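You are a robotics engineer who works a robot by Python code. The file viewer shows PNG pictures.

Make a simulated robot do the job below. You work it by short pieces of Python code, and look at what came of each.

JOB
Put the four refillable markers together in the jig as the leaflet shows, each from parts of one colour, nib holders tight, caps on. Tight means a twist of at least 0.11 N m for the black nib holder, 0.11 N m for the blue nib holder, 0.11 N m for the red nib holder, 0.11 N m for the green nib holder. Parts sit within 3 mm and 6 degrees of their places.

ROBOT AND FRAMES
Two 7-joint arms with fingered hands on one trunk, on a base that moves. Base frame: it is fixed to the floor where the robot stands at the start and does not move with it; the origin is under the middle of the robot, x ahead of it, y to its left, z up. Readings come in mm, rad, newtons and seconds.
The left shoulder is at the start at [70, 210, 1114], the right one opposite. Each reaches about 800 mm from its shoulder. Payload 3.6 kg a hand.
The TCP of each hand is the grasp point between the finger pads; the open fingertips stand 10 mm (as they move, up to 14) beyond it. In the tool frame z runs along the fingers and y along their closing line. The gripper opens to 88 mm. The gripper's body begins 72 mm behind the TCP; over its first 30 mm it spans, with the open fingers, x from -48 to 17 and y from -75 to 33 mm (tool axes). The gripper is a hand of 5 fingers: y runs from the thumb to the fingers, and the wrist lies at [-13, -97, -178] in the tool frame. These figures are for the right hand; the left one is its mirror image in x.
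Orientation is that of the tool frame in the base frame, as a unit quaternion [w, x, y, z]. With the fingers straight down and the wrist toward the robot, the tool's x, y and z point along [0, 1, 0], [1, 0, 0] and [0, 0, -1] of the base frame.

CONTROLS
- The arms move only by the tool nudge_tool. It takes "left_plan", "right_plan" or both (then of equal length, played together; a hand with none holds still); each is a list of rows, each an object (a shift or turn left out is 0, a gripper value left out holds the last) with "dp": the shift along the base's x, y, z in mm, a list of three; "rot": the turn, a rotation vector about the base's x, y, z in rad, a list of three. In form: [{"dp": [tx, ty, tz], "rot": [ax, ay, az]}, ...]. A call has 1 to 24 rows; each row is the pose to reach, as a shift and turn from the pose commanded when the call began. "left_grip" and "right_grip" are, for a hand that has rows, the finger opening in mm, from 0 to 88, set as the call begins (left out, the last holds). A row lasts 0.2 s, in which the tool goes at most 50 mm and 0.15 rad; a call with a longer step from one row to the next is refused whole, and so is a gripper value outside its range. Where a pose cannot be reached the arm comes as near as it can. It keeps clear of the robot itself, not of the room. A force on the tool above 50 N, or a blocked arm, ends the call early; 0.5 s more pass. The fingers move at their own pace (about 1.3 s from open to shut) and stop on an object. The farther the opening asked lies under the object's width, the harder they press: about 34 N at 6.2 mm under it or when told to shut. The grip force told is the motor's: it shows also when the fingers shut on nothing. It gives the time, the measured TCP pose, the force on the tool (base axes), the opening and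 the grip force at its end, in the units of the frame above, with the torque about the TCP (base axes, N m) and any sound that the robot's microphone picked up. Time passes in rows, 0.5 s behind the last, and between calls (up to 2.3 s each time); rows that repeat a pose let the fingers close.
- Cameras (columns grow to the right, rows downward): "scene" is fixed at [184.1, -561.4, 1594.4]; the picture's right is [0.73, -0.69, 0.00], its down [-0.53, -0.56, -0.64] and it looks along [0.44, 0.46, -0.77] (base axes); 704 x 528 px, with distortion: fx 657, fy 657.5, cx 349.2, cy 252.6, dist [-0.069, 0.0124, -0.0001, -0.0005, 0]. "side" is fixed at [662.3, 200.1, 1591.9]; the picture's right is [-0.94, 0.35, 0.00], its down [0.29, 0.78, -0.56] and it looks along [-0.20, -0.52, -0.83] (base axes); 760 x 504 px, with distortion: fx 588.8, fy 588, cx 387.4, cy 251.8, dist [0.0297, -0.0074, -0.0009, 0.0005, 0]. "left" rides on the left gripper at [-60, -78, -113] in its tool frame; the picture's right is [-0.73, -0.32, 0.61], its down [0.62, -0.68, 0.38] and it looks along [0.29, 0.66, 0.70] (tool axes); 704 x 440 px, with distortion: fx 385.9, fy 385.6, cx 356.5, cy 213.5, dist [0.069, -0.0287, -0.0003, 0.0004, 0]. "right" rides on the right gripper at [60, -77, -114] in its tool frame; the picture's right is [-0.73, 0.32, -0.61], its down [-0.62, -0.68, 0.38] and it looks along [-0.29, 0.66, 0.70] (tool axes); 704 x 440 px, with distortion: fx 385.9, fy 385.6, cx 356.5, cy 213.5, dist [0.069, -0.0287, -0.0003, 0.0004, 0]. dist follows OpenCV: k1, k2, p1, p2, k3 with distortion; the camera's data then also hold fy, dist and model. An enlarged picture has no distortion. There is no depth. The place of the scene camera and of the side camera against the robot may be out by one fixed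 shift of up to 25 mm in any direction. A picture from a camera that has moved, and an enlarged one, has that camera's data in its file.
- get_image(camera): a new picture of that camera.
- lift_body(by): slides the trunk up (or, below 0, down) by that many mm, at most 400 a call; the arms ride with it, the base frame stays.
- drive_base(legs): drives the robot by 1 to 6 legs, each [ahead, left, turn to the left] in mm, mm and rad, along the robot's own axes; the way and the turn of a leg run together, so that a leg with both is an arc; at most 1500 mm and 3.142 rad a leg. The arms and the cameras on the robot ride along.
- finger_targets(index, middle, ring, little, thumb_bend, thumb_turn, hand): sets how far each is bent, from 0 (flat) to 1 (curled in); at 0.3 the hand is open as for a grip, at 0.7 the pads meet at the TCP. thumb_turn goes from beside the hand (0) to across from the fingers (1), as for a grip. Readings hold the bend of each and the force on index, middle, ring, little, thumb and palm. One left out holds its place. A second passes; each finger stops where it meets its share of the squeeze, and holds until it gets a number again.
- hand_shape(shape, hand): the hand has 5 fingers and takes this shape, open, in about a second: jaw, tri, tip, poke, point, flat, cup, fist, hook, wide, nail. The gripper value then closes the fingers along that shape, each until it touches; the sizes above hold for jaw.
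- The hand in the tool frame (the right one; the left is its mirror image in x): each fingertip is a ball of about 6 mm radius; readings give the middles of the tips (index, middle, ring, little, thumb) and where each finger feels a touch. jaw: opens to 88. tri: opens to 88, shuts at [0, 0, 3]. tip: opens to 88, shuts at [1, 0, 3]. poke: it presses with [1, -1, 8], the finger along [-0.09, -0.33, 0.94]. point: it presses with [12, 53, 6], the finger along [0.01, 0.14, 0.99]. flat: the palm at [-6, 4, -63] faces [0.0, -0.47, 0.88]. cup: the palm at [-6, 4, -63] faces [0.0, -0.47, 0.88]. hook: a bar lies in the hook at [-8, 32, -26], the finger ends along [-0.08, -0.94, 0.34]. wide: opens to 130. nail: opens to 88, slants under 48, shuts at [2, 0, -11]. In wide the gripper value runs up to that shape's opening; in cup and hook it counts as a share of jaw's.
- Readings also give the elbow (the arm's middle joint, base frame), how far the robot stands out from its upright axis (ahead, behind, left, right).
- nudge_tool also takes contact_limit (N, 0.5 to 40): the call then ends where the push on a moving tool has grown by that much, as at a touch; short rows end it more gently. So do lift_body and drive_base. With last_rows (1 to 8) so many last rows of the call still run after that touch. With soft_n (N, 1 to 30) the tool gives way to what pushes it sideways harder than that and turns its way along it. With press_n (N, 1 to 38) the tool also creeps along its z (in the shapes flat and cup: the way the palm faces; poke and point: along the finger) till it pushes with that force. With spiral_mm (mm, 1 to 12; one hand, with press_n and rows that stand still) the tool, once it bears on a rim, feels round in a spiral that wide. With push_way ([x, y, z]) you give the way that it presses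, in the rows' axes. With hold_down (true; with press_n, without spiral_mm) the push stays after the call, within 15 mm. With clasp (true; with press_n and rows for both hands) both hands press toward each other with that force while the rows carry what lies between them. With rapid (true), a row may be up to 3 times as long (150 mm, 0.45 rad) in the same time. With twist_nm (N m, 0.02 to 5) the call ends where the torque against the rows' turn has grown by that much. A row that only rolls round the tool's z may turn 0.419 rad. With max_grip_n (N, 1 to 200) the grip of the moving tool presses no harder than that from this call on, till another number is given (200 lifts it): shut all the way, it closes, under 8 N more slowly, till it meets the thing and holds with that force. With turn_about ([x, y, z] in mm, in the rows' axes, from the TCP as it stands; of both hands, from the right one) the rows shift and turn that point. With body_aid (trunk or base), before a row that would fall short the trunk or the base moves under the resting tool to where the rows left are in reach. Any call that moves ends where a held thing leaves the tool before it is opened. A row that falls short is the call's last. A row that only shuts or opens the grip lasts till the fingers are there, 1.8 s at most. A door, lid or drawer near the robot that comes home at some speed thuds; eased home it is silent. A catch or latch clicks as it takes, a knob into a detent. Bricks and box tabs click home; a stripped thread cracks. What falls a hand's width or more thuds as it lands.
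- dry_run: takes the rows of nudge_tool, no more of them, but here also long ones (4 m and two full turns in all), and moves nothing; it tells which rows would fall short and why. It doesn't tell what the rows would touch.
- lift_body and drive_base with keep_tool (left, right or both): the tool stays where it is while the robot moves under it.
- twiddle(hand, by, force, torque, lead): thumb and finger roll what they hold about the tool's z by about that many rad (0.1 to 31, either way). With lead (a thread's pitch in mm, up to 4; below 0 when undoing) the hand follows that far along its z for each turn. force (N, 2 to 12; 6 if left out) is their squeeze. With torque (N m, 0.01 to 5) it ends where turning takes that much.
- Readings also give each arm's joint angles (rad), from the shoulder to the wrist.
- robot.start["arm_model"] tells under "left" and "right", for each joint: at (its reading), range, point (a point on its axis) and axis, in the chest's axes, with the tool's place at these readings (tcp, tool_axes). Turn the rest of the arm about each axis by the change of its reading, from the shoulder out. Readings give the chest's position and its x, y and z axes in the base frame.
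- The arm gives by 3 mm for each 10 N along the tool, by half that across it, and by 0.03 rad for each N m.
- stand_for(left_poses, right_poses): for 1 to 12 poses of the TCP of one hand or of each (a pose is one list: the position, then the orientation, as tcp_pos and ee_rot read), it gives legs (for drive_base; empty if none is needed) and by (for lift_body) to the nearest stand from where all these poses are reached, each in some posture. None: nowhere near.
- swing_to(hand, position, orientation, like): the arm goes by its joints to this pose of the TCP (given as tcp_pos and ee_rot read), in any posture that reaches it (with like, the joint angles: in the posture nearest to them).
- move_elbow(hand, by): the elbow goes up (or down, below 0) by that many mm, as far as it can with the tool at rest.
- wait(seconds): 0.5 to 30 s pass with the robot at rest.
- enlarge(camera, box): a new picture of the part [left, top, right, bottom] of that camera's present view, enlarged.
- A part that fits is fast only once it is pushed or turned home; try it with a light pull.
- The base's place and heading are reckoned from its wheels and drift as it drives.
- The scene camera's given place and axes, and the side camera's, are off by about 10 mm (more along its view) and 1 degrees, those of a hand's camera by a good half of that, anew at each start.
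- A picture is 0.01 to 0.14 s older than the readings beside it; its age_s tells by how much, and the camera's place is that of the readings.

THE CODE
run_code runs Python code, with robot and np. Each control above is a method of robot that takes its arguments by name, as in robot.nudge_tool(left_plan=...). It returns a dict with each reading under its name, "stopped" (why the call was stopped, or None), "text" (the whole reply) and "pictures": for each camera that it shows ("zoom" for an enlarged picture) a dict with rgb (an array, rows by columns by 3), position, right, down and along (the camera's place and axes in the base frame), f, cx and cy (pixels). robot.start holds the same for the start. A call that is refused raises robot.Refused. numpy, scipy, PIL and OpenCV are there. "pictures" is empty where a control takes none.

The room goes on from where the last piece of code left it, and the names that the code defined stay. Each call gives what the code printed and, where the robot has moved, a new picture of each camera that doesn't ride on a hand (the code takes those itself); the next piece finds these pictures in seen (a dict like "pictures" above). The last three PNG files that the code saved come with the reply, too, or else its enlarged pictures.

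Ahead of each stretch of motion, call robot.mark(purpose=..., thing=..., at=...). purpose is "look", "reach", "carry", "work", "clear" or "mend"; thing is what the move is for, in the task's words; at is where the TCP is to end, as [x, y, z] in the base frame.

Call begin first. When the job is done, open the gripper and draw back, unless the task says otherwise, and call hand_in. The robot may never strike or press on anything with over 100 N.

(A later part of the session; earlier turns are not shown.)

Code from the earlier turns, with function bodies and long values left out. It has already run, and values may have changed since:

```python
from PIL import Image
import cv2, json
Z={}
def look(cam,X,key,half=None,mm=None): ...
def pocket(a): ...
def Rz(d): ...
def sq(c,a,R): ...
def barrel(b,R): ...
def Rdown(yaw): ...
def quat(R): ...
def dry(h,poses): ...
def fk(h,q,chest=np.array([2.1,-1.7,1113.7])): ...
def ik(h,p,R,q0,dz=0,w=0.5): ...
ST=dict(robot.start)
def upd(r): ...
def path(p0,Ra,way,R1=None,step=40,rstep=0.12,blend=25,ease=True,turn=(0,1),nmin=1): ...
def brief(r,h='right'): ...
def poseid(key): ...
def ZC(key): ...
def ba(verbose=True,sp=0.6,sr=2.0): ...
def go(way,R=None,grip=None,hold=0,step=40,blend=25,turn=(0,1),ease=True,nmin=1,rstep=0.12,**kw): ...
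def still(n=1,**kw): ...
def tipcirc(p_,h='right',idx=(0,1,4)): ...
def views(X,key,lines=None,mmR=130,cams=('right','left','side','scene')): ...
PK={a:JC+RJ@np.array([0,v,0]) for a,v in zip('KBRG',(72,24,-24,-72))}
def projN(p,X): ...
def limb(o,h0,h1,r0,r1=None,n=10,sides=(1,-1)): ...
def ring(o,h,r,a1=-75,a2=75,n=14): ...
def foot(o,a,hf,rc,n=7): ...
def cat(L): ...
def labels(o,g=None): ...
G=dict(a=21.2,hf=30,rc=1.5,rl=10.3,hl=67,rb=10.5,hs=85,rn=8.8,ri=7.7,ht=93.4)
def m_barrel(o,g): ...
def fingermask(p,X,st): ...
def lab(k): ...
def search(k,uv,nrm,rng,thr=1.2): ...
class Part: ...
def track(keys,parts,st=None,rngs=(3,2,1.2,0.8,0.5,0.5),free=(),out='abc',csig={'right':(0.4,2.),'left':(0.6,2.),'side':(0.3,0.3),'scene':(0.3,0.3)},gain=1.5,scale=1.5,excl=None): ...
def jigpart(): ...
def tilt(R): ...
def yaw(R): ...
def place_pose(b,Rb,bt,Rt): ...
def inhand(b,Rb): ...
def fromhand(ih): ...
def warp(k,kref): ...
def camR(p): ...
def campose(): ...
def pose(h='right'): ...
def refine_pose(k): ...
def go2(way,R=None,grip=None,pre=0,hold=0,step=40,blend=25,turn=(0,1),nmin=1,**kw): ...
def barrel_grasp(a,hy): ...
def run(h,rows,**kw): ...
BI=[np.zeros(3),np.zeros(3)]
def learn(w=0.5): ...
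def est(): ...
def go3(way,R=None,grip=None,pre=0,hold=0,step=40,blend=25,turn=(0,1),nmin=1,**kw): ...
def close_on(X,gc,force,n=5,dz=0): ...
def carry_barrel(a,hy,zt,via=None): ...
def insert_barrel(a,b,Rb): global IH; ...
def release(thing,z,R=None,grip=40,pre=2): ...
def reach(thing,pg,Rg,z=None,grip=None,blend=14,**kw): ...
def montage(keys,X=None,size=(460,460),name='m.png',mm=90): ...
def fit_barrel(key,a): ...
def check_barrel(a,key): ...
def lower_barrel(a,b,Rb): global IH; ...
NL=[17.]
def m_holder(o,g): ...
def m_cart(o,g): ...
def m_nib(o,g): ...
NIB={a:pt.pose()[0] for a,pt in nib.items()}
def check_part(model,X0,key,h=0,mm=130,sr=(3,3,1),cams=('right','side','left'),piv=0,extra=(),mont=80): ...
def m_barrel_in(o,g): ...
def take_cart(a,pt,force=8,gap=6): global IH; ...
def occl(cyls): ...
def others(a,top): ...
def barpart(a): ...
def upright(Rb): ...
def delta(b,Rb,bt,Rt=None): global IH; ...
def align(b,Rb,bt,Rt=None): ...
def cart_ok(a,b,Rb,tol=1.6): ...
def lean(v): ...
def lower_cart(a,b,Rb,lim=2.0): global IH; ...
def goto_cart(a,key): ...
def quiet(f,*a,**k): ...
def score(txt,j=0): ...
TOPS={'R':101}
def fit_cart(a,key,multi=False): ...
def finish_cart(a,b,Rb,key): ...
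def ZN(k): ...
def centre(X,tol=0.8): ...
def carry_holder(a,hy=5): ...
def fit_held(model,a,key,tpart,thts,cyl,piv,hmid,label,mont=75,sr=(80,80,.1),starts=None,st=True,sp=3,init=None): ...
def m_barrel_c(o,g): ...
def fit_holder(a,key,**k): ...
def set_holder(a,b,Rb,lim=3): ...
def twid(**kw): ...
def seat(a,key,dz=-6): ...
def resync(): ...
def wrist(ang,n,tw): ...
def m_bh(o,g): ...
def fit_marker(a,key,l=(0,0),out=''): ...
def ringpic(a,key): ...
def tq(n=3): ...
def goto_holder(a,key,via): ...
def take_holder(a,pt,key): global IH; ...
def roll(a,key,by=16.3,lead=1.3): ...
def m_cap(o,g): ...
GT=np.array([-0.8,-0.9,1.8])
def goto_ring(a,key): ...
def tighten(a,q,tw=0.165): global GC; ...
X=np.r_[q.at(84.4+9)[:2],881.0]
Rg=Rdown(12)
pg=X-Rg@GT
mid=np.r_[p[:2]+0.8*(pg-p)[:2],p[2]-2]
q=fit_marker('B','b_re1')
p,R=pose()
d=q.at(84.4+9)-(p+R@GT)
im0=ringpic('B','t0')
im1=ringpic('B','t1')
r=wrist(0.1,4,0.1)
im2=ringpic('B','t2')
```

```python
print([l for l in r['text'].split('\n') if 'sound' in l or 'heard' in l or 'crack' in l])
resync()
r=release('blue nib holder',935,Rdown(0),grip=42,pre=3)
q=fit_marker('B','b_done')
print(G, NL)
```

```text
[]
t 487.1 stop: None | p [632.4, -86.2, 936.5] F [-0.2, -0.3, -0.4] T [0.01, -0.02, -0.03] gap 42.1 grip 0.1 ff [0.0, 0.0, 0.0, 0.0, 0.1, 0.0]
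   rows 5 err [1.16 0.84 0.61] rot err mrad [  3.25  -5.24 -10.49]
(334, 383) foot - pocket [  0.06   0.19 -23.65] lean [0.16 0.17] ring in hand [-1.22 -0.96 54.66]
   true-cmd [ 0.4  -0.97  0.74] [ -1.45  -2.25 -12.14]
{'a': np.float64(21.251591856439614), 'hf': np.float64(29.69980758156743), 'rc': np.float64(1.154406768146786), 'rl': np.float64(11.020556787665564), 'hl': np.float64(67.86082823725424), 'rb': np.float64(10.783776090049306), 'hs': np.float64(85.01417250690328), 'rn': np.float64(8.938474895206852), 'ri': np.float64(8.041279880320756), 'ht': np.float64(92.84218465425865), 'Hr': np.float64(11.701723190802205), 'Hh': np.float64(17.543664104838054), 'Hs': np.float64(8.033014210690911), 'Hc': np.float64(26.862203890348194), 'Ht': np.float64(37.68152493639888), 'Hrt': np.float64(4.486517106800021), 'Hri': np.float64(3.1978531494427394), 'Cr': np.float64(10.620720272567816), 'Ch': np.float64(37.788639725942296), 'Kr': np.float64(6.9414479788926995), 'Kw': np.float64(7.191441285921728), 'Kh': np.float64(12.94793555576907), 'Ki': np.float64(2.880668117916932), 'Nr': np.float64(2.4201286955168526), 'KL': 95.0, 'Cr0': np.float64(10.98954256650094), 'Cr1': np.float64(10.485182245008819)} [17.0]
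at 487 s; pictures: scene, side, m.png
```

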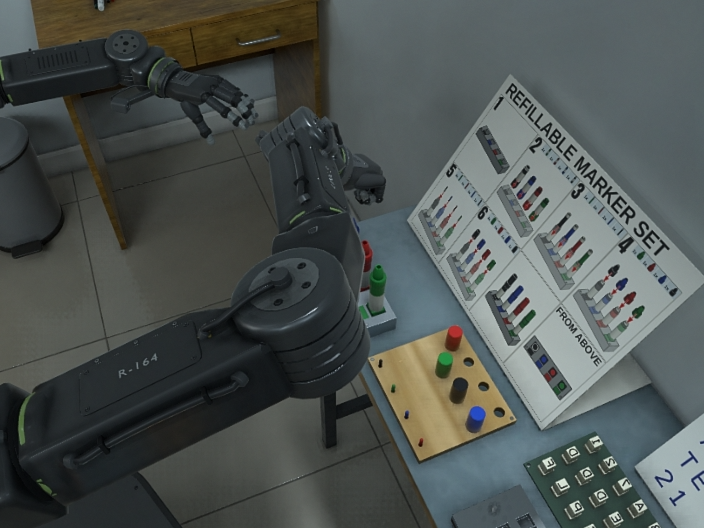

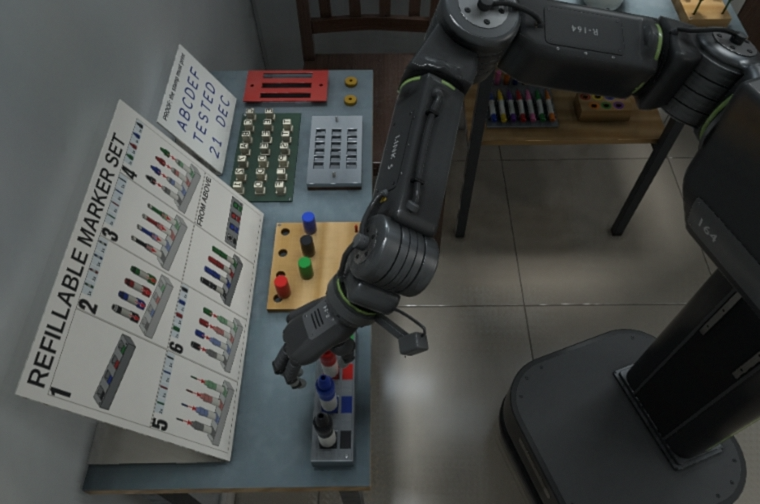

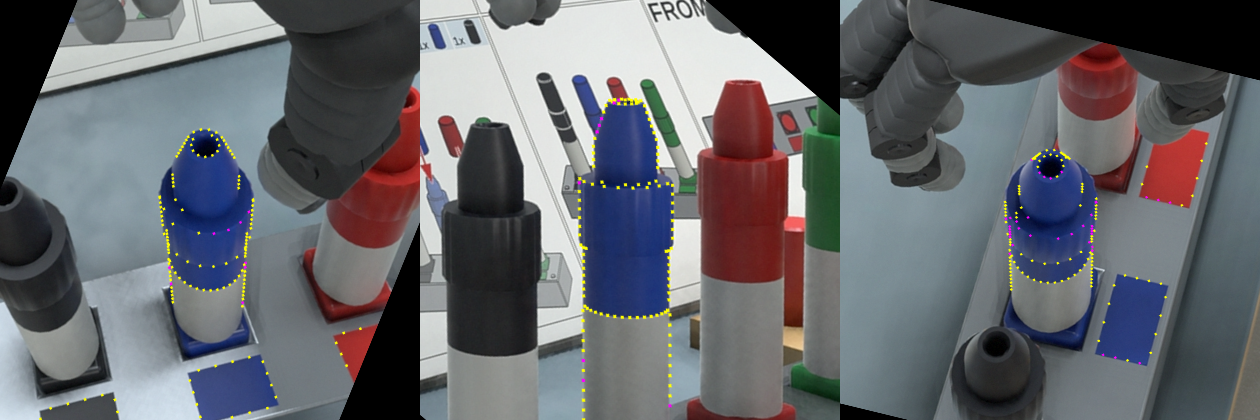

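```python
z1=robot.enlarge(camera='scene',box=[405,160,525,250])['pictures']['zoom']['rgb']
z2=robot.enlarge(camera='scene',box=[425,215,545,305])['pictures']['zoom']['rgb']
z3=robot.enlarge(camera='side',box=[140,370,267,454])['pictures']['zoom']['rgb']
z4=robot.enlarge(camera='side',box=[150,290,277,374])['pictures']['zoom']['rgb']
Image.fromarray(np.hstack([z1,z2])).save('a.png'); Image.fromarray(np.hstack([z3,z4])).save('b.png')
li=robot.get_image(camera='left')['pictures']['left']['rgb']; ri=robot.get_image(camera='right')['pictures']['right']['rgb']
Image.fromarray(np.hstack([li,ri])).save('c.png')
```

```text
at 487 s; pictures: a.png, b.png, c.png
```

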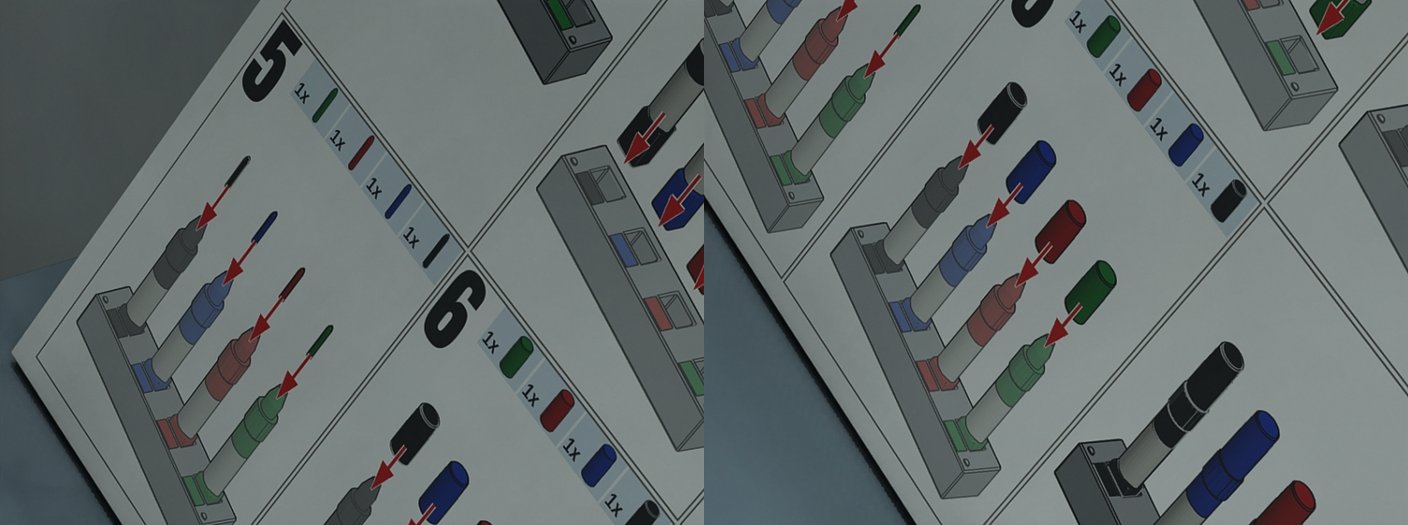

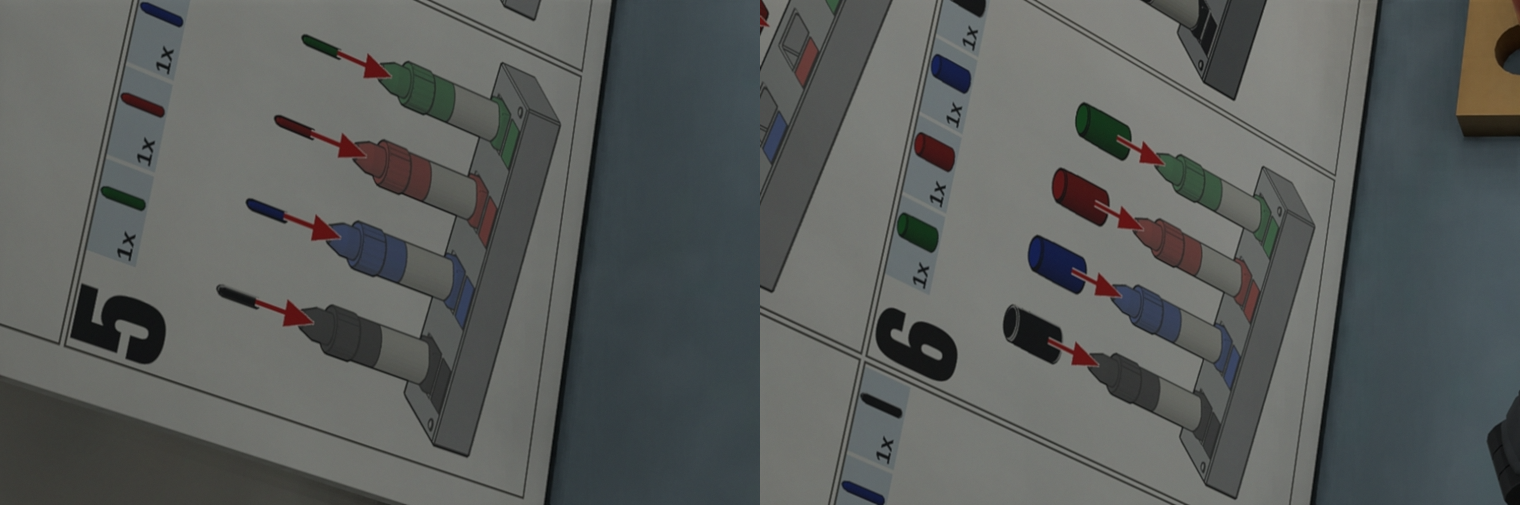

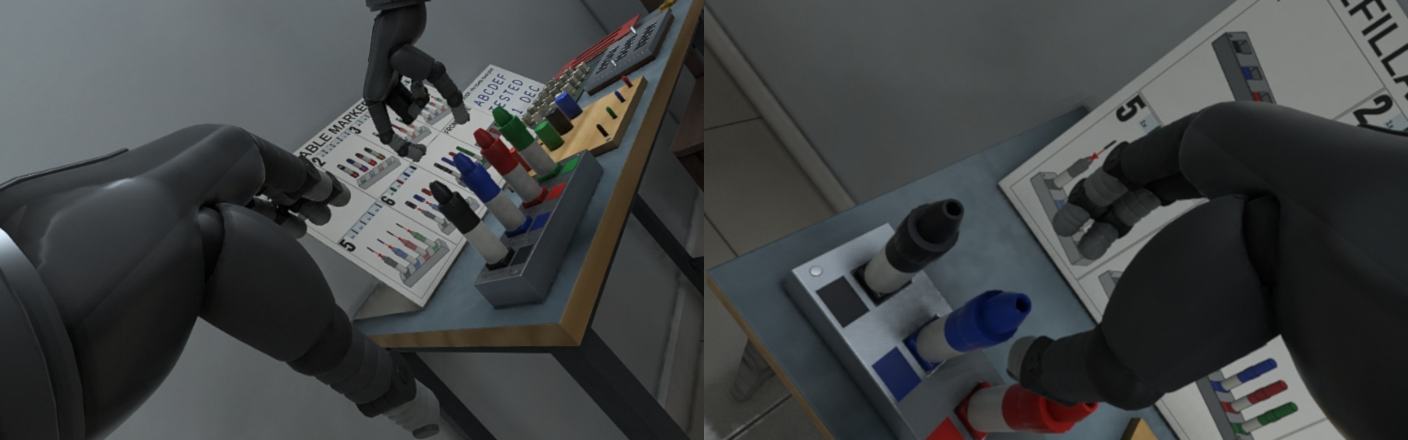

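```python
for a in 'KBRG':
    X=NIB[a]; ks=[look(c,X-[0,0,8],'nibchk'+a) for c in ('scene','left')]
    pt=Part(m_nib,X,sp=1,sr=(3,3,1),piv=-16); _,t=quiet(track,ks,[pt],st=ST,rngs=(2,1.2,.8,.5),out='')
    print(a,pt.pose()[0]-X,score(t))
    if a=='K': montage(ks,X-[0,0,8],mm=80)
```

```text
K [0.06 0.07 0.2 ] (56, 58)
B [0.07 0.12 0.29] (54, 58)
R [0.08 0.08 0.38] (56, 58)
G [0.12 0.11 0.27] (55, 58)
at 487 s; pictures: m.png
```

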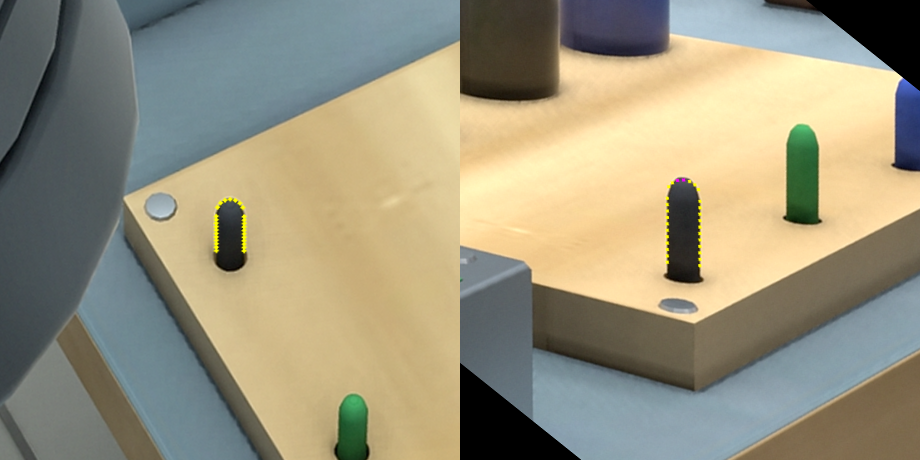

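```python
GC=np.array([0.7,-0.3,2.3]); Rn=Rdown(-5)
X=NIB['K']-[0,0,5.8]; pg=X-Rn@GC
robot.mark(purpose='reach',thing='black nib',at=pg.tolist())
r=upd(robot.hand_shape(shape='tip',hand='right')); brief(r,'right')
p,_=est()
r=go3([[pg[0]+8,pg[1]+14,p[2]-8],[pg[0],pg[1],850],pg+[0,0,0.5]],Rn,grip=16,blend=25,step=35,turn=(0,.6))
print(r['right_fingertips'])
NL[0]=16.6
pt=check_part(m_nib,NIB['K'],'nK0',h=-5.8,mm=110,piv=-16,mont=60)
```

```text
t 488.0 stop: None | p [632.4, -86.3, 936.6] F [0.9, 0.3, 0.2] T [0.02, -0.03, 0.02] gap 81.5 grip 0.0 ff [0.0, 0.0, 0.0, 0.0, 0.0, 0.0]
t 491.3 stop: None | p [541.5, -245.4, 809.3] F [0.3, -0.5, -0.4] T [0.03, 0.0, 0.0] gap 17.0 grip 0.0 ff [0.0, 0.1, 0.0, 0.0, 0.0, 0.0]
   rows 10 err [ 0.59 -0.18  1.55] rot err mrad [-2.47 -2.41 -6.21]
[[0.2, 13.9, 3.1], [-6.6, -3.2, -38.7], [-21.4, -5.8, -45.8], [-30.4, -6.3, -51.2], [-0.6, -14.8, 1.7]]
inliers {('R_nK0', 0): '22/25', ('si_nK0', 0): '29/29', ('L_nK0', 0): '26/29'}
cam nuis {'left': [0.0, 0.3, 0.1, -1.6, -0.2, 1.0], 'right': [-0.8, 0.6, -0.1, -0.7, -0.9, 0.2], 'side': [-0.0, 0.1, -0.0, -0.1, -0.0, -0.0]}
part in hand [ 0.45 -0.05  3.42] wanted [ 0.7 -0.3  2.3]
   true-cmd [ 0.15 -0.84  1.2 ] [ -4.68  -1.88 -12.46]
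at 491 s; pictures: scene, side, m.png
```

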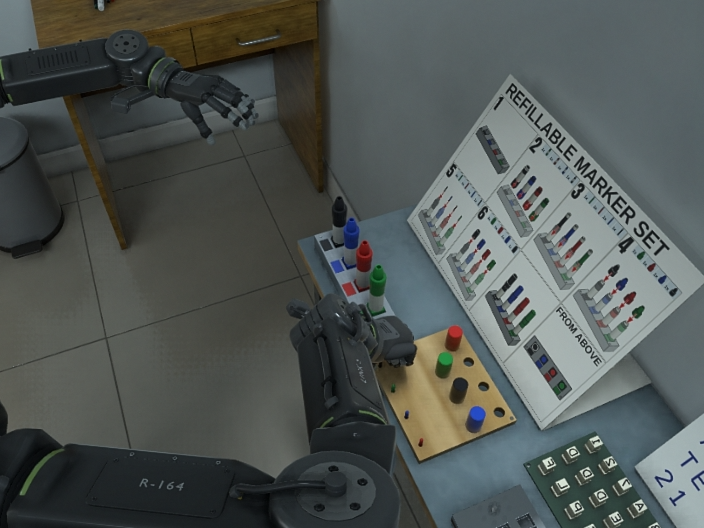

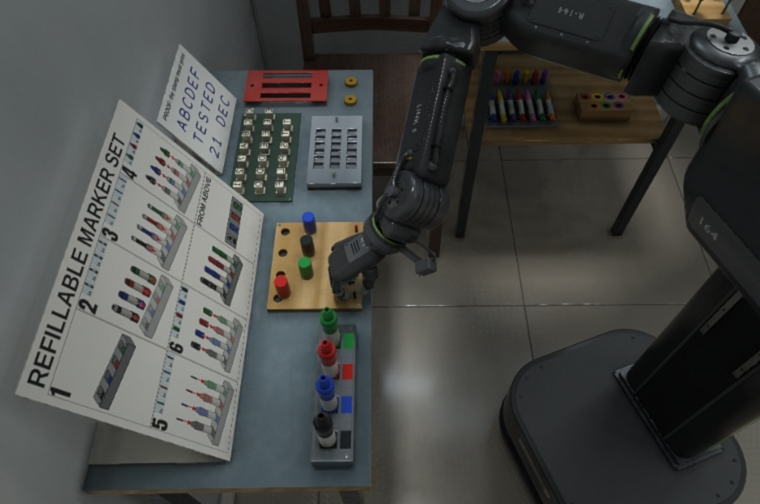

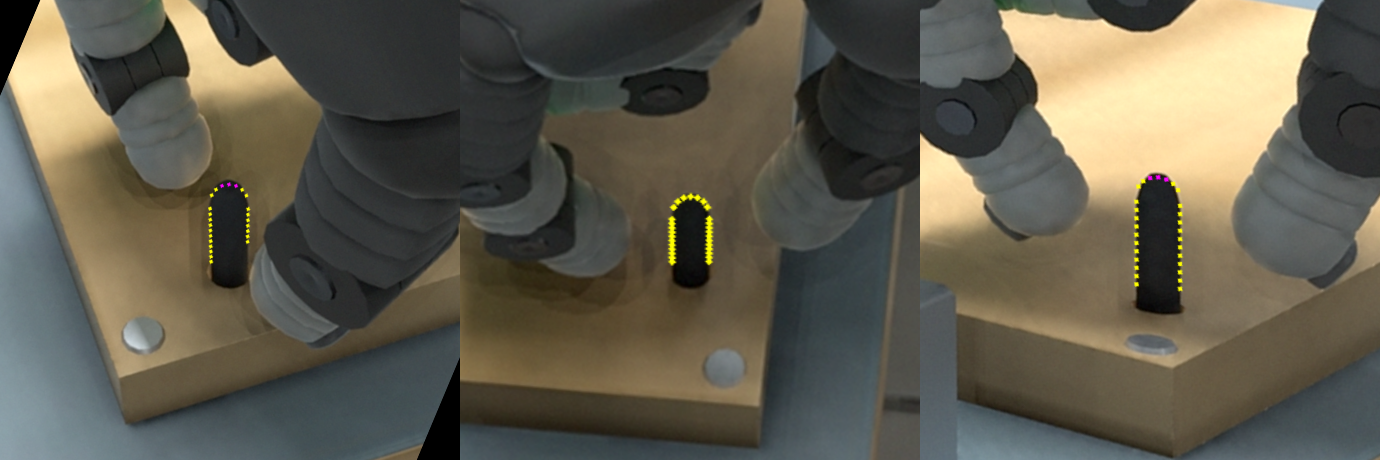

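```python
GC=np.array([0.5,-0.3,2.4])
r=close_on(pt.at(-5.8),GC,6,n=5,dz=-1.0); print(r['right_fingertips'][0],r['right_fingertips'][4],r.get('right_touch'))
pt=check_part(m_nib,NIB['K'],'nK1',h=-5.8,mm=110,piv=-5.8,mont=60,sr=(40,40,1))
print(pt.pose()[0]-NIB['K'],pt.pose()[1][:2,2]*57.3)
```

```text
centring [ 0.25 -0.08 -1.  ]
t 492.8 stop: None | p [541.4, -245.5, 807.5] F [0.2, -0.2, -0.2] T [-0.04, 0.01, 0.0] gap 2.2 grip 6.5 ff [5.1, 0.0, 0.0, 0.0, 5.1, 0.0]
[0.8, 6.7, 3.2] [0.0, -6.2, 2.4] [[1.3, 3.2, 2.8], None, None, None, [0.0, -1.3, 2.6]]
inliers {('R_nK1', 0): '0/1', ('si_nK1', 0): '0/1', ('L_nK1', 0): '7/8'}
cam nuis {'left': [0.0, -0.0, -0.0, 0.1, 0.1, 0.0], 'right': [-0.0, 0.2, -0.0, -0.2, -0.0, -0.0], 'side': [0.0, 0.0, -0.0, -0.0, 0.0, -0.0]}
part in hand [ 0.26 -2.41  3.64] wanted [ 0.5 -0.3  2.4]
   true-cmd [ 2.26 -0.67  2.24] [ -2.89  -4.5  -10.55]
[ 0.1  -0.01  0.02] [ 0.64 -0.  ]
at 493 s; pictures: scene, side, m.png
```

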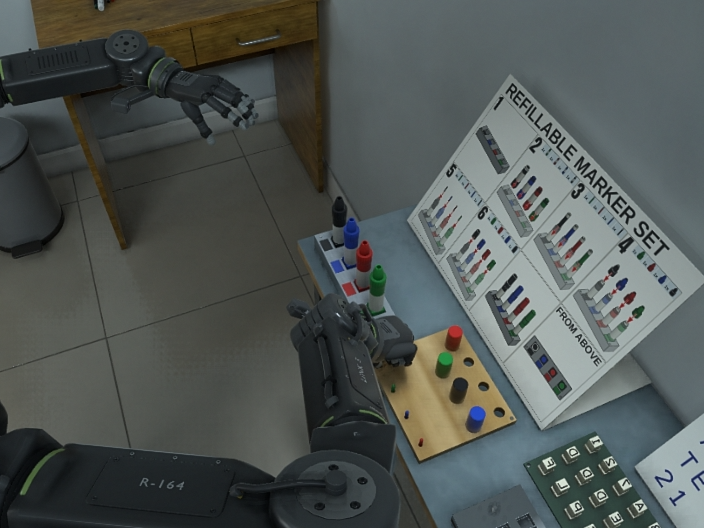

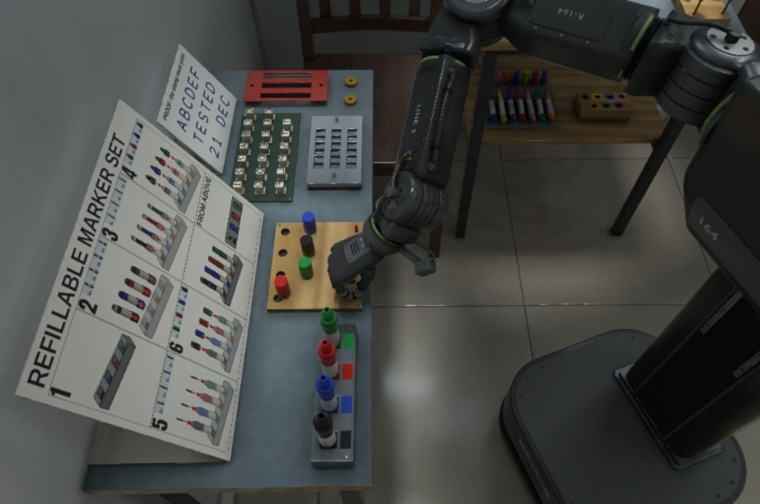

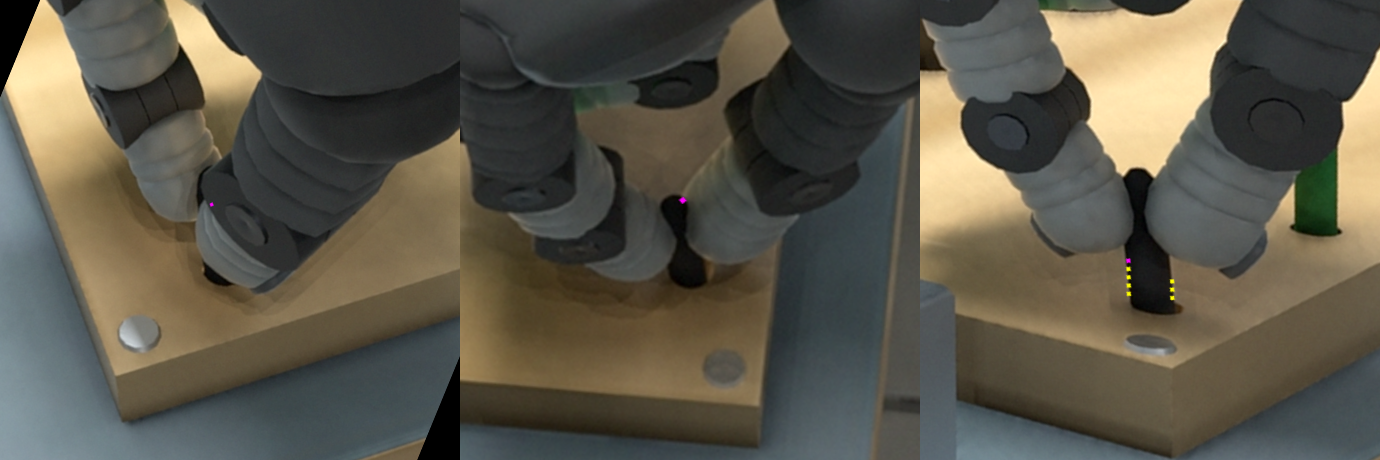

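```python
BI[0][:]=[0.4,-0.9,0.9]
HT={a:np.r_[PK[a][:2]+[0.3,0.2],909.8] for a in 'KBRG'}; print(HT,PK)
p,R=est(); tgt=np.r_[HT['K'][:2],910+5+28-5.8]-R@np.array([0.5,0.8,2.6])
robot.mark(purpose='carry',thing='black nib',at=tgt.tolist())
rows=[{'dp':[-0.3,0,4]},{'dp':[-0.5,0,10]},{'dp':[-0.5,0,20]}]
p1=p+[-0.5,0,20]
rest=path(p1,R,[[p[0]+2,p[1]+5,948],[tgt[0],tgt[1],948],tgt],None,step=35,blend=30)
rows+=[{'dp':(np.array(w['dp'])+p1-p).tolist()} for w in rest]
print(len(rows)); r=run('right',rows); print(r['right_fingertips'][0],r['right_fingertips'][4],r.get('right_touch'))
p,R=pose(); X=p+R@[0.5,0.8,12]
ks=[look('right',X,'nK2',mm=110),look('left',X,'nK2'),look('side',X,'nK2')]
ims=[]
for k in ks: ims.append(cv2.resize((255*np.clip(Z[k]['rgb']/255*1.5,0,1)**0.8).astype(np.uint8),(704,460)))
Image.fromarray(np.hstack(ims[:2])).save('a.png'); Image.fromarray(ims[2]).save('b.png')
```

```text
{'K': array([647.42, -42.66, 909.8 ]), 'B': array([630.77, -87.68, 909.8 ]), 'R': array([ 614.12, -132.7 ,  909.8 ]), 'G': array([ 597.46, -177.72,  909.8 ])} {'K': array([647.12, -42.86, 811.33]), 'B': array([630.47, -87.88, 811.33]), 'R': array([ 613.82, -132.9 ,  811.33]), 'G': array([ 597.16, -177.92,  811.33])}
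15
t 496.9 stop: None | p [646.0, -43.1, 939.6] F [-0.5, 0.3, 0.1] T [-0.01, 0.02, 0.02] gap 1.6 grip 2.4 ff [2.3, 0.0, 0.0, 0.0, 2.4, 0.1]
[0.5, 7.0, 4.2] [-0.5, -6.6, 1.1] [[-1.2, 3.1, 2.6], None, None, None, [0.9, -2.1, 3.1]]
at 497 s; pictures: scene, side, a.png, b.png
```

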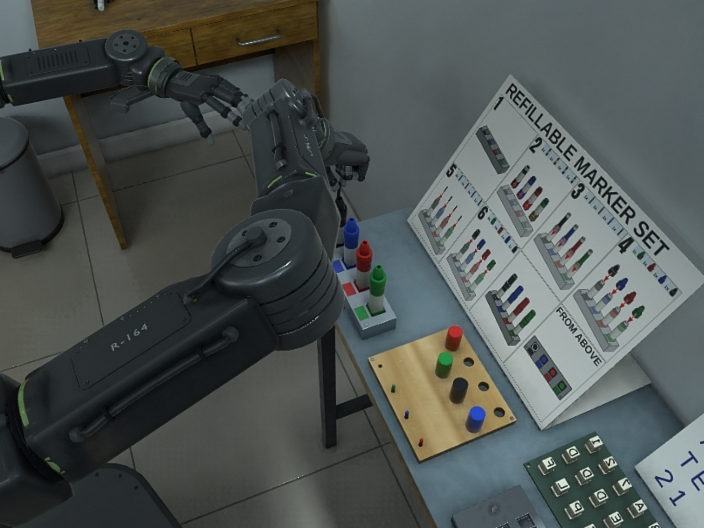

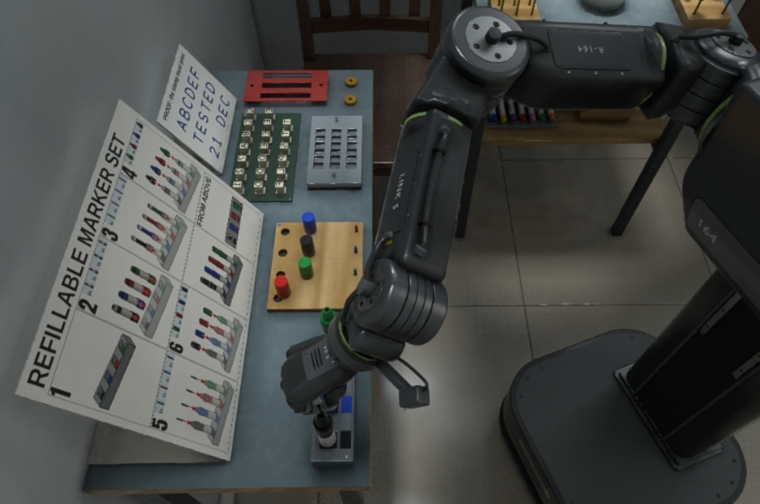

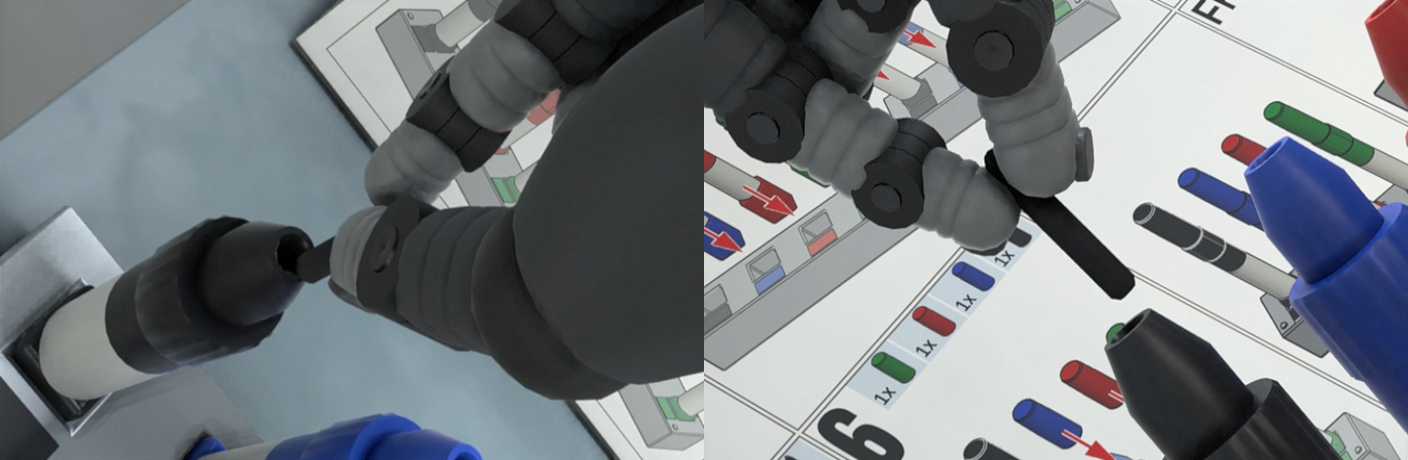

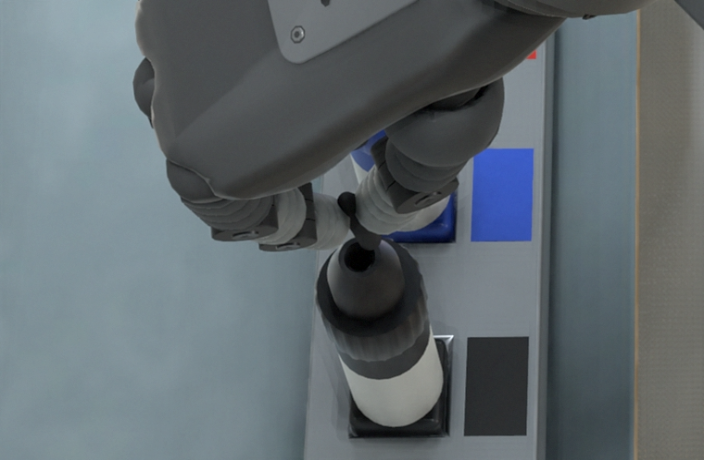

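```python
k=ks[1]; im=Z[k]['rgb']; print(im.shape)
Image.fromarray(cv2.resize((255*np.clip(im[110:380,220:520]/255*1.3,0,1)**0.6).astype(np.uint8),None,fx=3,fy=3,interpolation=cv2.INTER_CUBIC)).save('a.png')
im=Z[ks[0]]['rgb']; Image.fromarray(cv2.resize((255*np.clip(im[140:330,200:450]/255*2,0,1)**0.6).astype(np.uint8),None,fx=4,fy=4,interpolation=cv2.INTER_CUBIC)).save('b.png')
im=Z[ks[2]]['rgb']; Image.fromarray(cv2.resize((255*np.clip(im[170:360,280:500]/255*2,0,1)**0.6).astype(np.uint8),None,fx=4,fy=4,interpolation=cv2.INTER_CUBIC)).save('c.png')
```

```text
(442, 704, 3)
at 497 s; pictures: a.png, b.png, c.png
```

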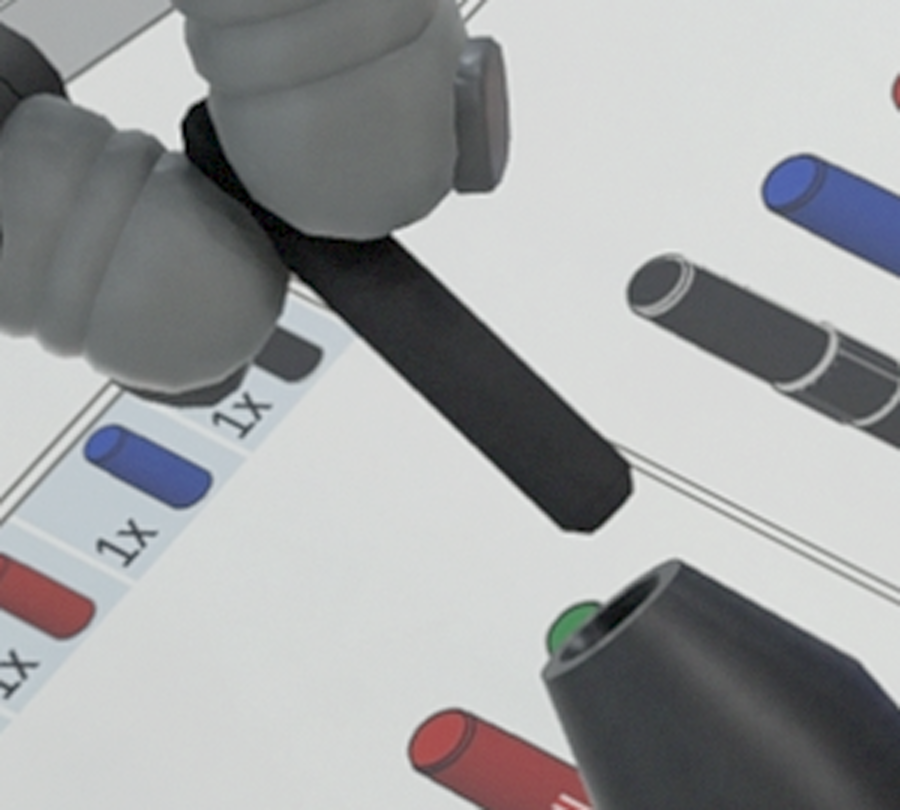

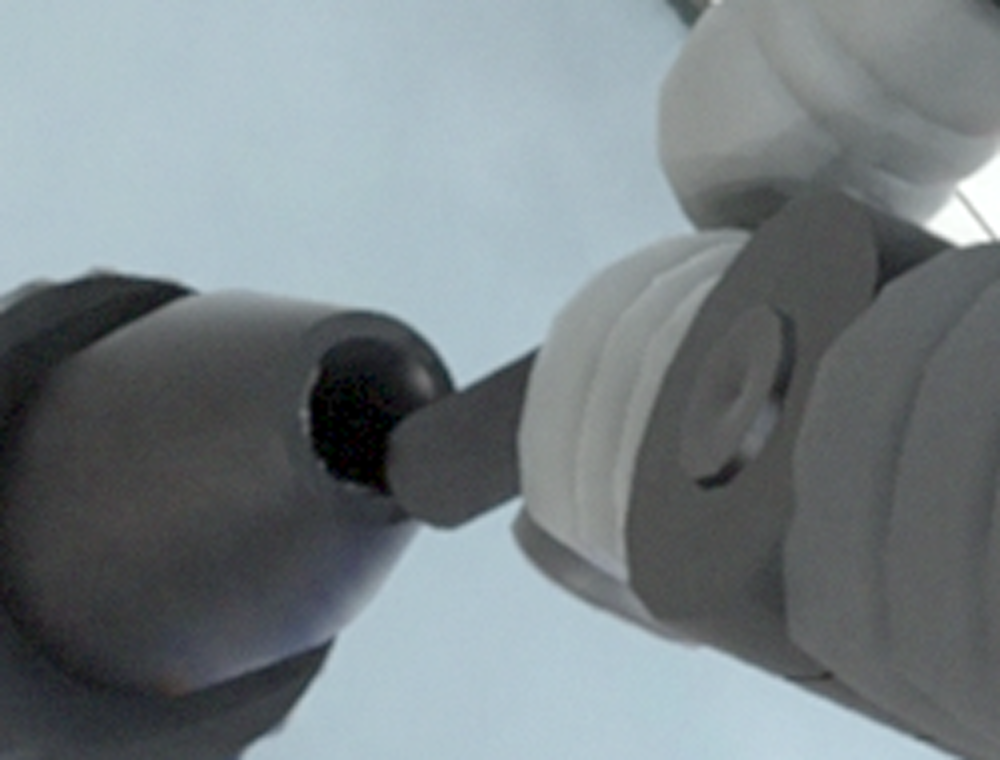

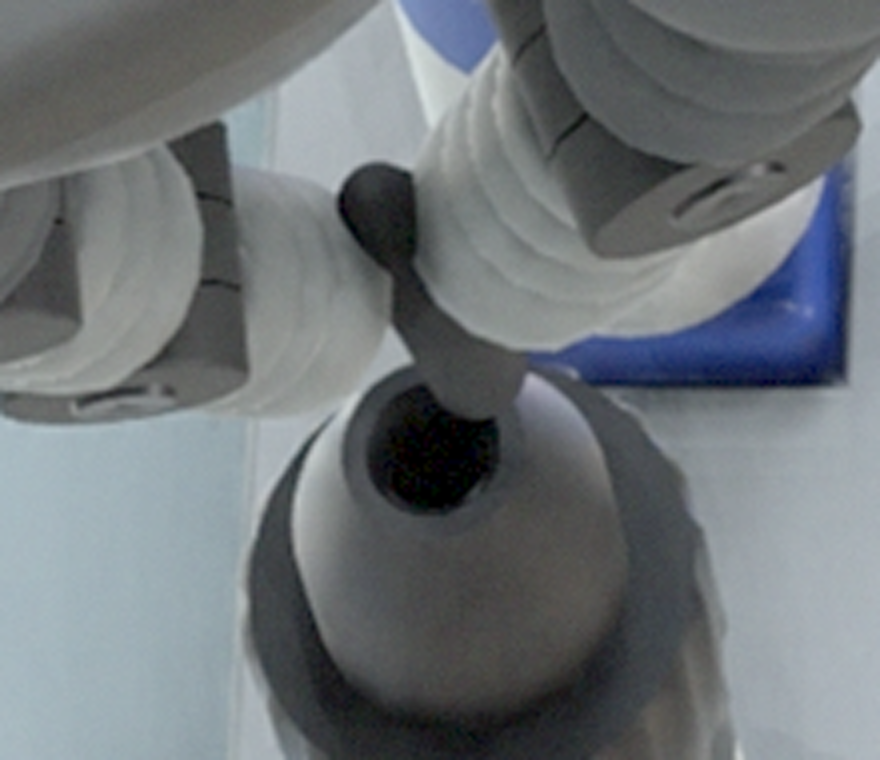

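```python
G['NT']=26.0; NV=[11.0]
def m_nibh(o,g):
    r=g['Nr']; Lh=g['NT']; e=np.degrees(np.arctan2(o[2],np.hypot(o[0],o[1])))
    L=[limb(o,2,26-NV[0],r,n=12)]
    L.append(ring(o,1.1,r,-70,70,7) if e>53 else ring(o,0,1.65,-55,55,5))
    c=np.array([0,0,Lh-3.4]); S=np.array([r,r,3.4]); v=(o-c)/S; v/=np.linalg.norm(v); e1=np.cross(v,[0,0,1.]); e1/=np.linalg.norm(e1); e2=np.cross(e1,v); a=np.radians(np.linspace(10,170,9))
    L.append((c+S*(np.outer(np.cos(a),e1)+np.outer(np.sin(a),e2)),S*(np.outer(-np.sin(a),e1)+np.outer(np.cos(a),e2)),np.ones(9,bool)))
    return cat(L)
def tipmask(p,X,rt=5.3):
    tp,R=pose(); ft=np.array(ST['right_fingertips']); B=[]
    def cap(a,b,r0,r1):
        for t in np.linspace(0,1,8): B.append((a+(b-a)*t,r0+(r1-r0)*t))
    th=np.array([0,min(ft[4][1],-6.5),1.8]); k1=th+[0,-11,-13]; k2=np.array([3,th[1]*0.3-26,-42]); cap(th,k1,rt+.5,8.5);cap(k1,k2,9,11);cap(k2,np.array([4,-28,-75.]),12.5,14)
    ix=np.array([0.5,max(ft[0][1],7),3.3]); k1=ix+[0,13,-9]; cap(ix,k1,rt,7.5); cap(k1,k1+[0,7,-18],8,9)
    o=p['position']; d=X-o; L=np.linalg.norm(d,axis=1); d=d/L[:,None]; m=np.zeros(len(X),bool)
    for c,r in B:
        c=tp+R@c; t=d@(c-o); m|=(np.linalg.norm(o+d*t[:,None]-c,axis=1)<r)&(t<L+1)
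    return m
def fit_nib(a,key,starts=None,free=(),pin=None,mont=55,hp=20.):
    p,R=pose(); X=p+R@[0.5,0.5,14]
    ks=[look('right',X,key,mm=110),look('left',X,key),look('side',X,key),look('left',X-[0,0,45],key+'w',mm=240)]
    oc=occl([(0,2.5,0,25),(1,4.5,100,122),(1,8,90,112)]+others(a,TOPS)); ex=lambda k,pp,XX,j,ps: oc(k,pp,XX,j,ps)|tipmask(pp,XX)
    best=None; res=[]
    for lx,ly,dz in starts or [(0,12,0),(0,6,0),(5,12,0),(-5,12,0),(0,17,0),(0,0,0),(5,5,0),(-5,5,0),(0,12,1.5),(0,12,-1.5)]:
        u=R@np.array([np.tan(np.radians(lx)),np.tan(np.radians(ly)),-1]); u/=np.linalg.norm(u); Rb=lean(np.degrees(np.arcsin(u[:2])))
        b=p+R@np.array([0.3,0.3,2.6+dz] if pin is None else pin)-Rb[:,2]*hp
        held=Part(m_nibh,b,Rb,sp=2,sr=(150,150,.1),piv=hp); tg=Part(m_bh,PK[a]+[0.3,0.2,-23.7],sp=(1,1,.6),sr=(15,15,.1),piv=12); tg0=tg
        g,txt=quiet(track,ks,[held,tg,jigpart()],st=None,out='',excl=ex,free=list(free),rngs=(2,1.5,1,.7,.5,.5)); s=score(txt); res.append(s[0])
        if best is None or s[0]>best[0][0]: best=(s,held,tg,track.nu,track.ims,score(txt,1),g)
        if s[0]>0.88*s[1] and s[1]>50: break
    s,held,tg,track.nu,track.ims,s1,g=best; refine_pose(ks[0]); montage(ks[:3],X,mm=mont,size=(460,460))
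    b,Rb=held.pose(); p,R=pose(); tp=tg.at(122.1); print(res,s,s1,'foot - hole',b-tp,'lean',Rb[:2,2]*57.3,'marker lean',tg.pose()[1][:2,2]*57.3,'| grip in hand',R.T@(held.at(hp)-p),R.T@Rb[:,2]*57.3,{f:g[f] for f in free}); learn(); fit_nib.tg=tg; return b,Rb,tp
b,Rb,tp=fit_nib('K','nK2',free=['NT'])
```

```text
[113] (113, 119) (365, 408) foot - hole [-3.36 -1.11  4.28] lean [5.14 0.23] marker lean [ 0.11 -0.05] | grip in hand [-0.46 -0.15  4.88] [  0.74   5.24 -57.05] {'NT': np.float64(29.344056645877963)}
   true-cmd [ 0.08 -1.36 -0.37] [ -2.19  -3.02 -10.37]
at 497 s; pictures: m.png
```

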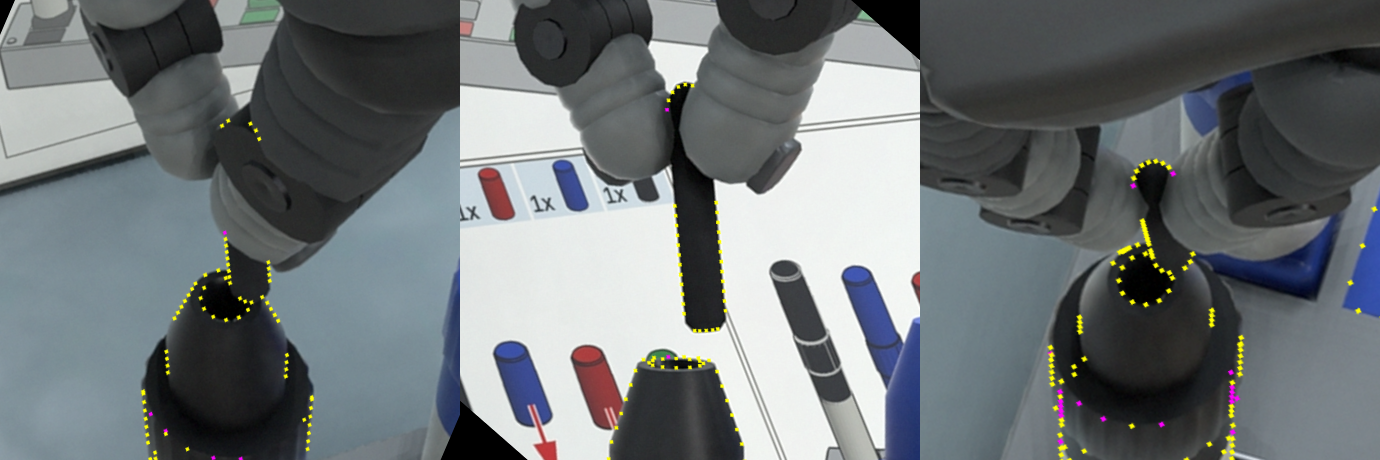

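```python
G['NT']=29.3; NV[0]=9.0
robot.mark(purpose='carry',thing='black nib',at=(tp+[0,0,15]).tolist())
r=align(b,Rb,tp+[0,0,1.8])
b,Rb,tp=fit_nib('K','nK3',hp=22.5,starts=[(1,5,0),(0,8,0),(3,3,0),(-3,3,0),(0,5,1.5),(0,5,-1.5)])
```

```text
t 498.3 stop: None | p [647.9, -42.3, 937.2] F [-0.6, -0.3, 0.4] T [0.02, 0.0, -0.03] gap 1.6 grip 2.7 ff [2.3, 0.0, 0.0, 0.0, 2.3, 0.1]
[108] (108, 119) (375, 418) foot - hole [ 0.19 -0.89  1.48] lean [0.04 0.07] marker lean [ 0.06 -0.08] | grip in hand [-0.6   0.16  2.55] [  0.81   5.2  -57.06] {}
   true-cmd [ 0.17 -2.06 -0.53] [ -1.22  -1.63 -12.25]
at 498 s; pictures: scene, side, m.png
```

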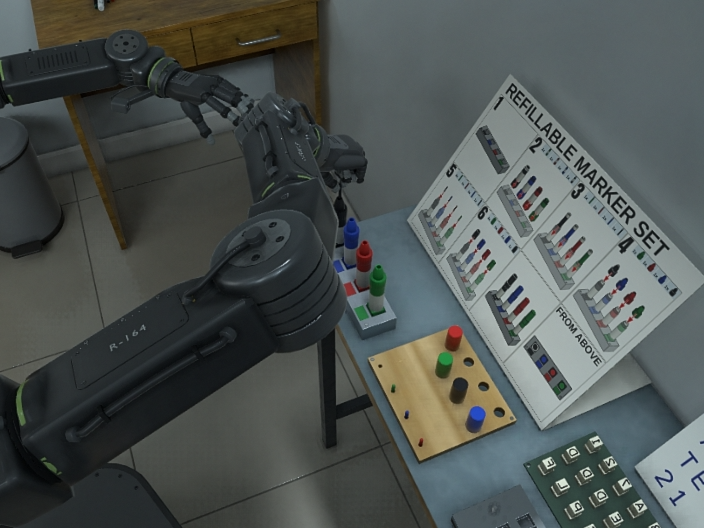

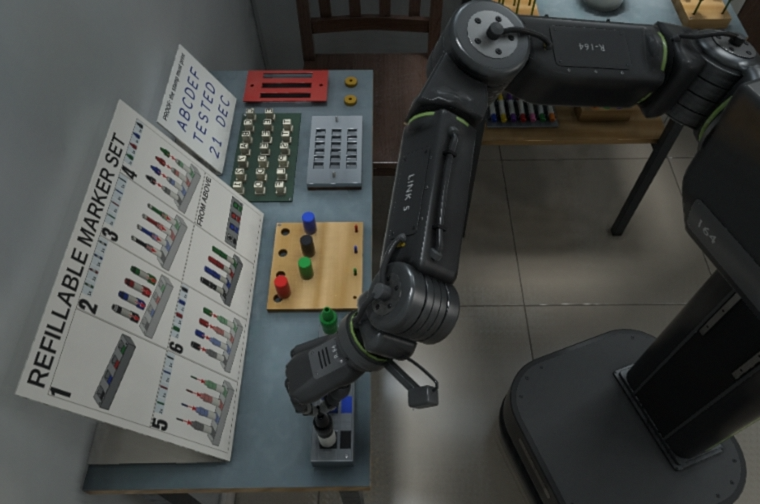

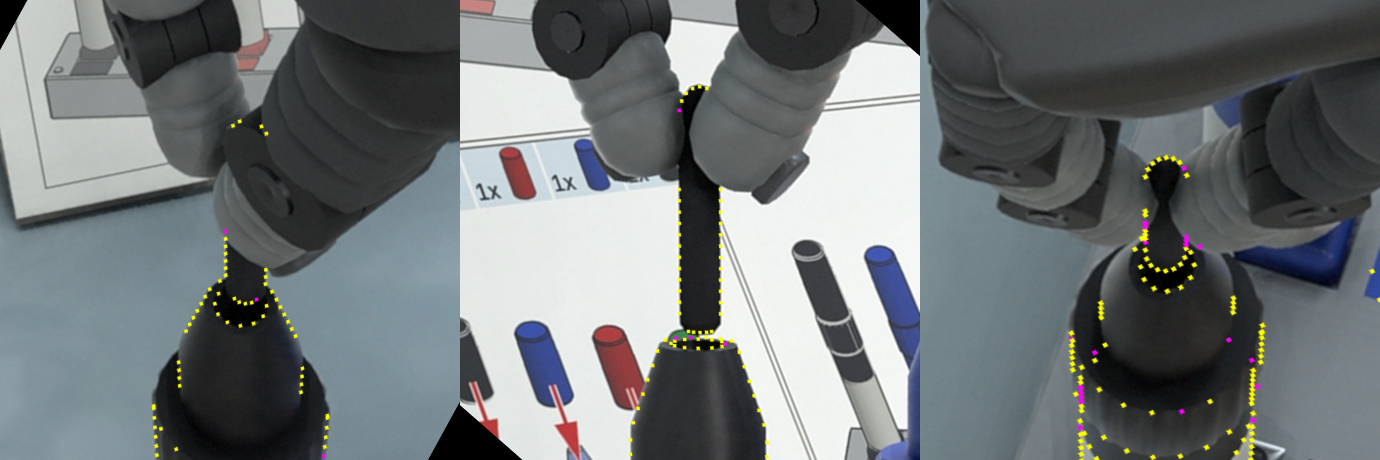

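```python
d=tp-b; p0=pose()[0]
rows=[{'dp':[d[0],d[1],-0.3]},{'dp':[d[0],d[1],-1.2]}]+[{'dp':[d[0],d[1],-z]} for z in (2.5,4,6,8,10,12,14,16)]
r=run('right',rows,contact_limit=2.5); print(r['text'][:300]); print(pose()[0]-p0,r['right_fingertips'][0],r['right_fingertips'][4])
def nibpic(a,key,name='a.png',mm=50):
    X=HT[a]+[0,0,5]; ks=[look('left',X,key),look('right',X,key,mm=100),look('side',X,key)]
    track.ims={k:cv2.resize((255*np.clip(Z[k]['rgb']/255*1.5,0,1)**0.7).astype(np.uint8),None,fx=1.5,fy=1.5,interpolation=cv2.INTER_CUBIC) for k in ks}
    montage(ks,X,mm=mm,name=name); return ks
nibpic('K','nK4')
```

```text
t 500.9 stop: None | p [647.7, -42.0, 921.2] F [-0.1, 0.2, -0.2] T [0.0, 0.01, 0.03] gap 2.7 grip 3.2 ff [2.4, 0.0, 0.0, 0.0, 2.7, 0.1]
time_s: 500.9
left_tcp_pos: [599.6, 167.0, 935.3]
left_ee_rot: [0.337, 0.925, 0.164, 0.057]
left_force: [0.0, 0.1, 0.4]
left_wrist_torque: [-0.02, 0.0, 0.02]
left_finger_gap: 87.8
left_grip_force: 0.1
left_shape: jaw
left_bend: [0.3, 0.3, 0.3, 0.3, 0.3, 0.97]
left_finger forces: [0.1, 0.0, 0.0, 0.0,
[  1.15   1.67 -16.05] [0.2, 6.4, 3.4] [-0.2, -7.6, 2.6]
at 501 s; pictures: scene, side, a.png
```

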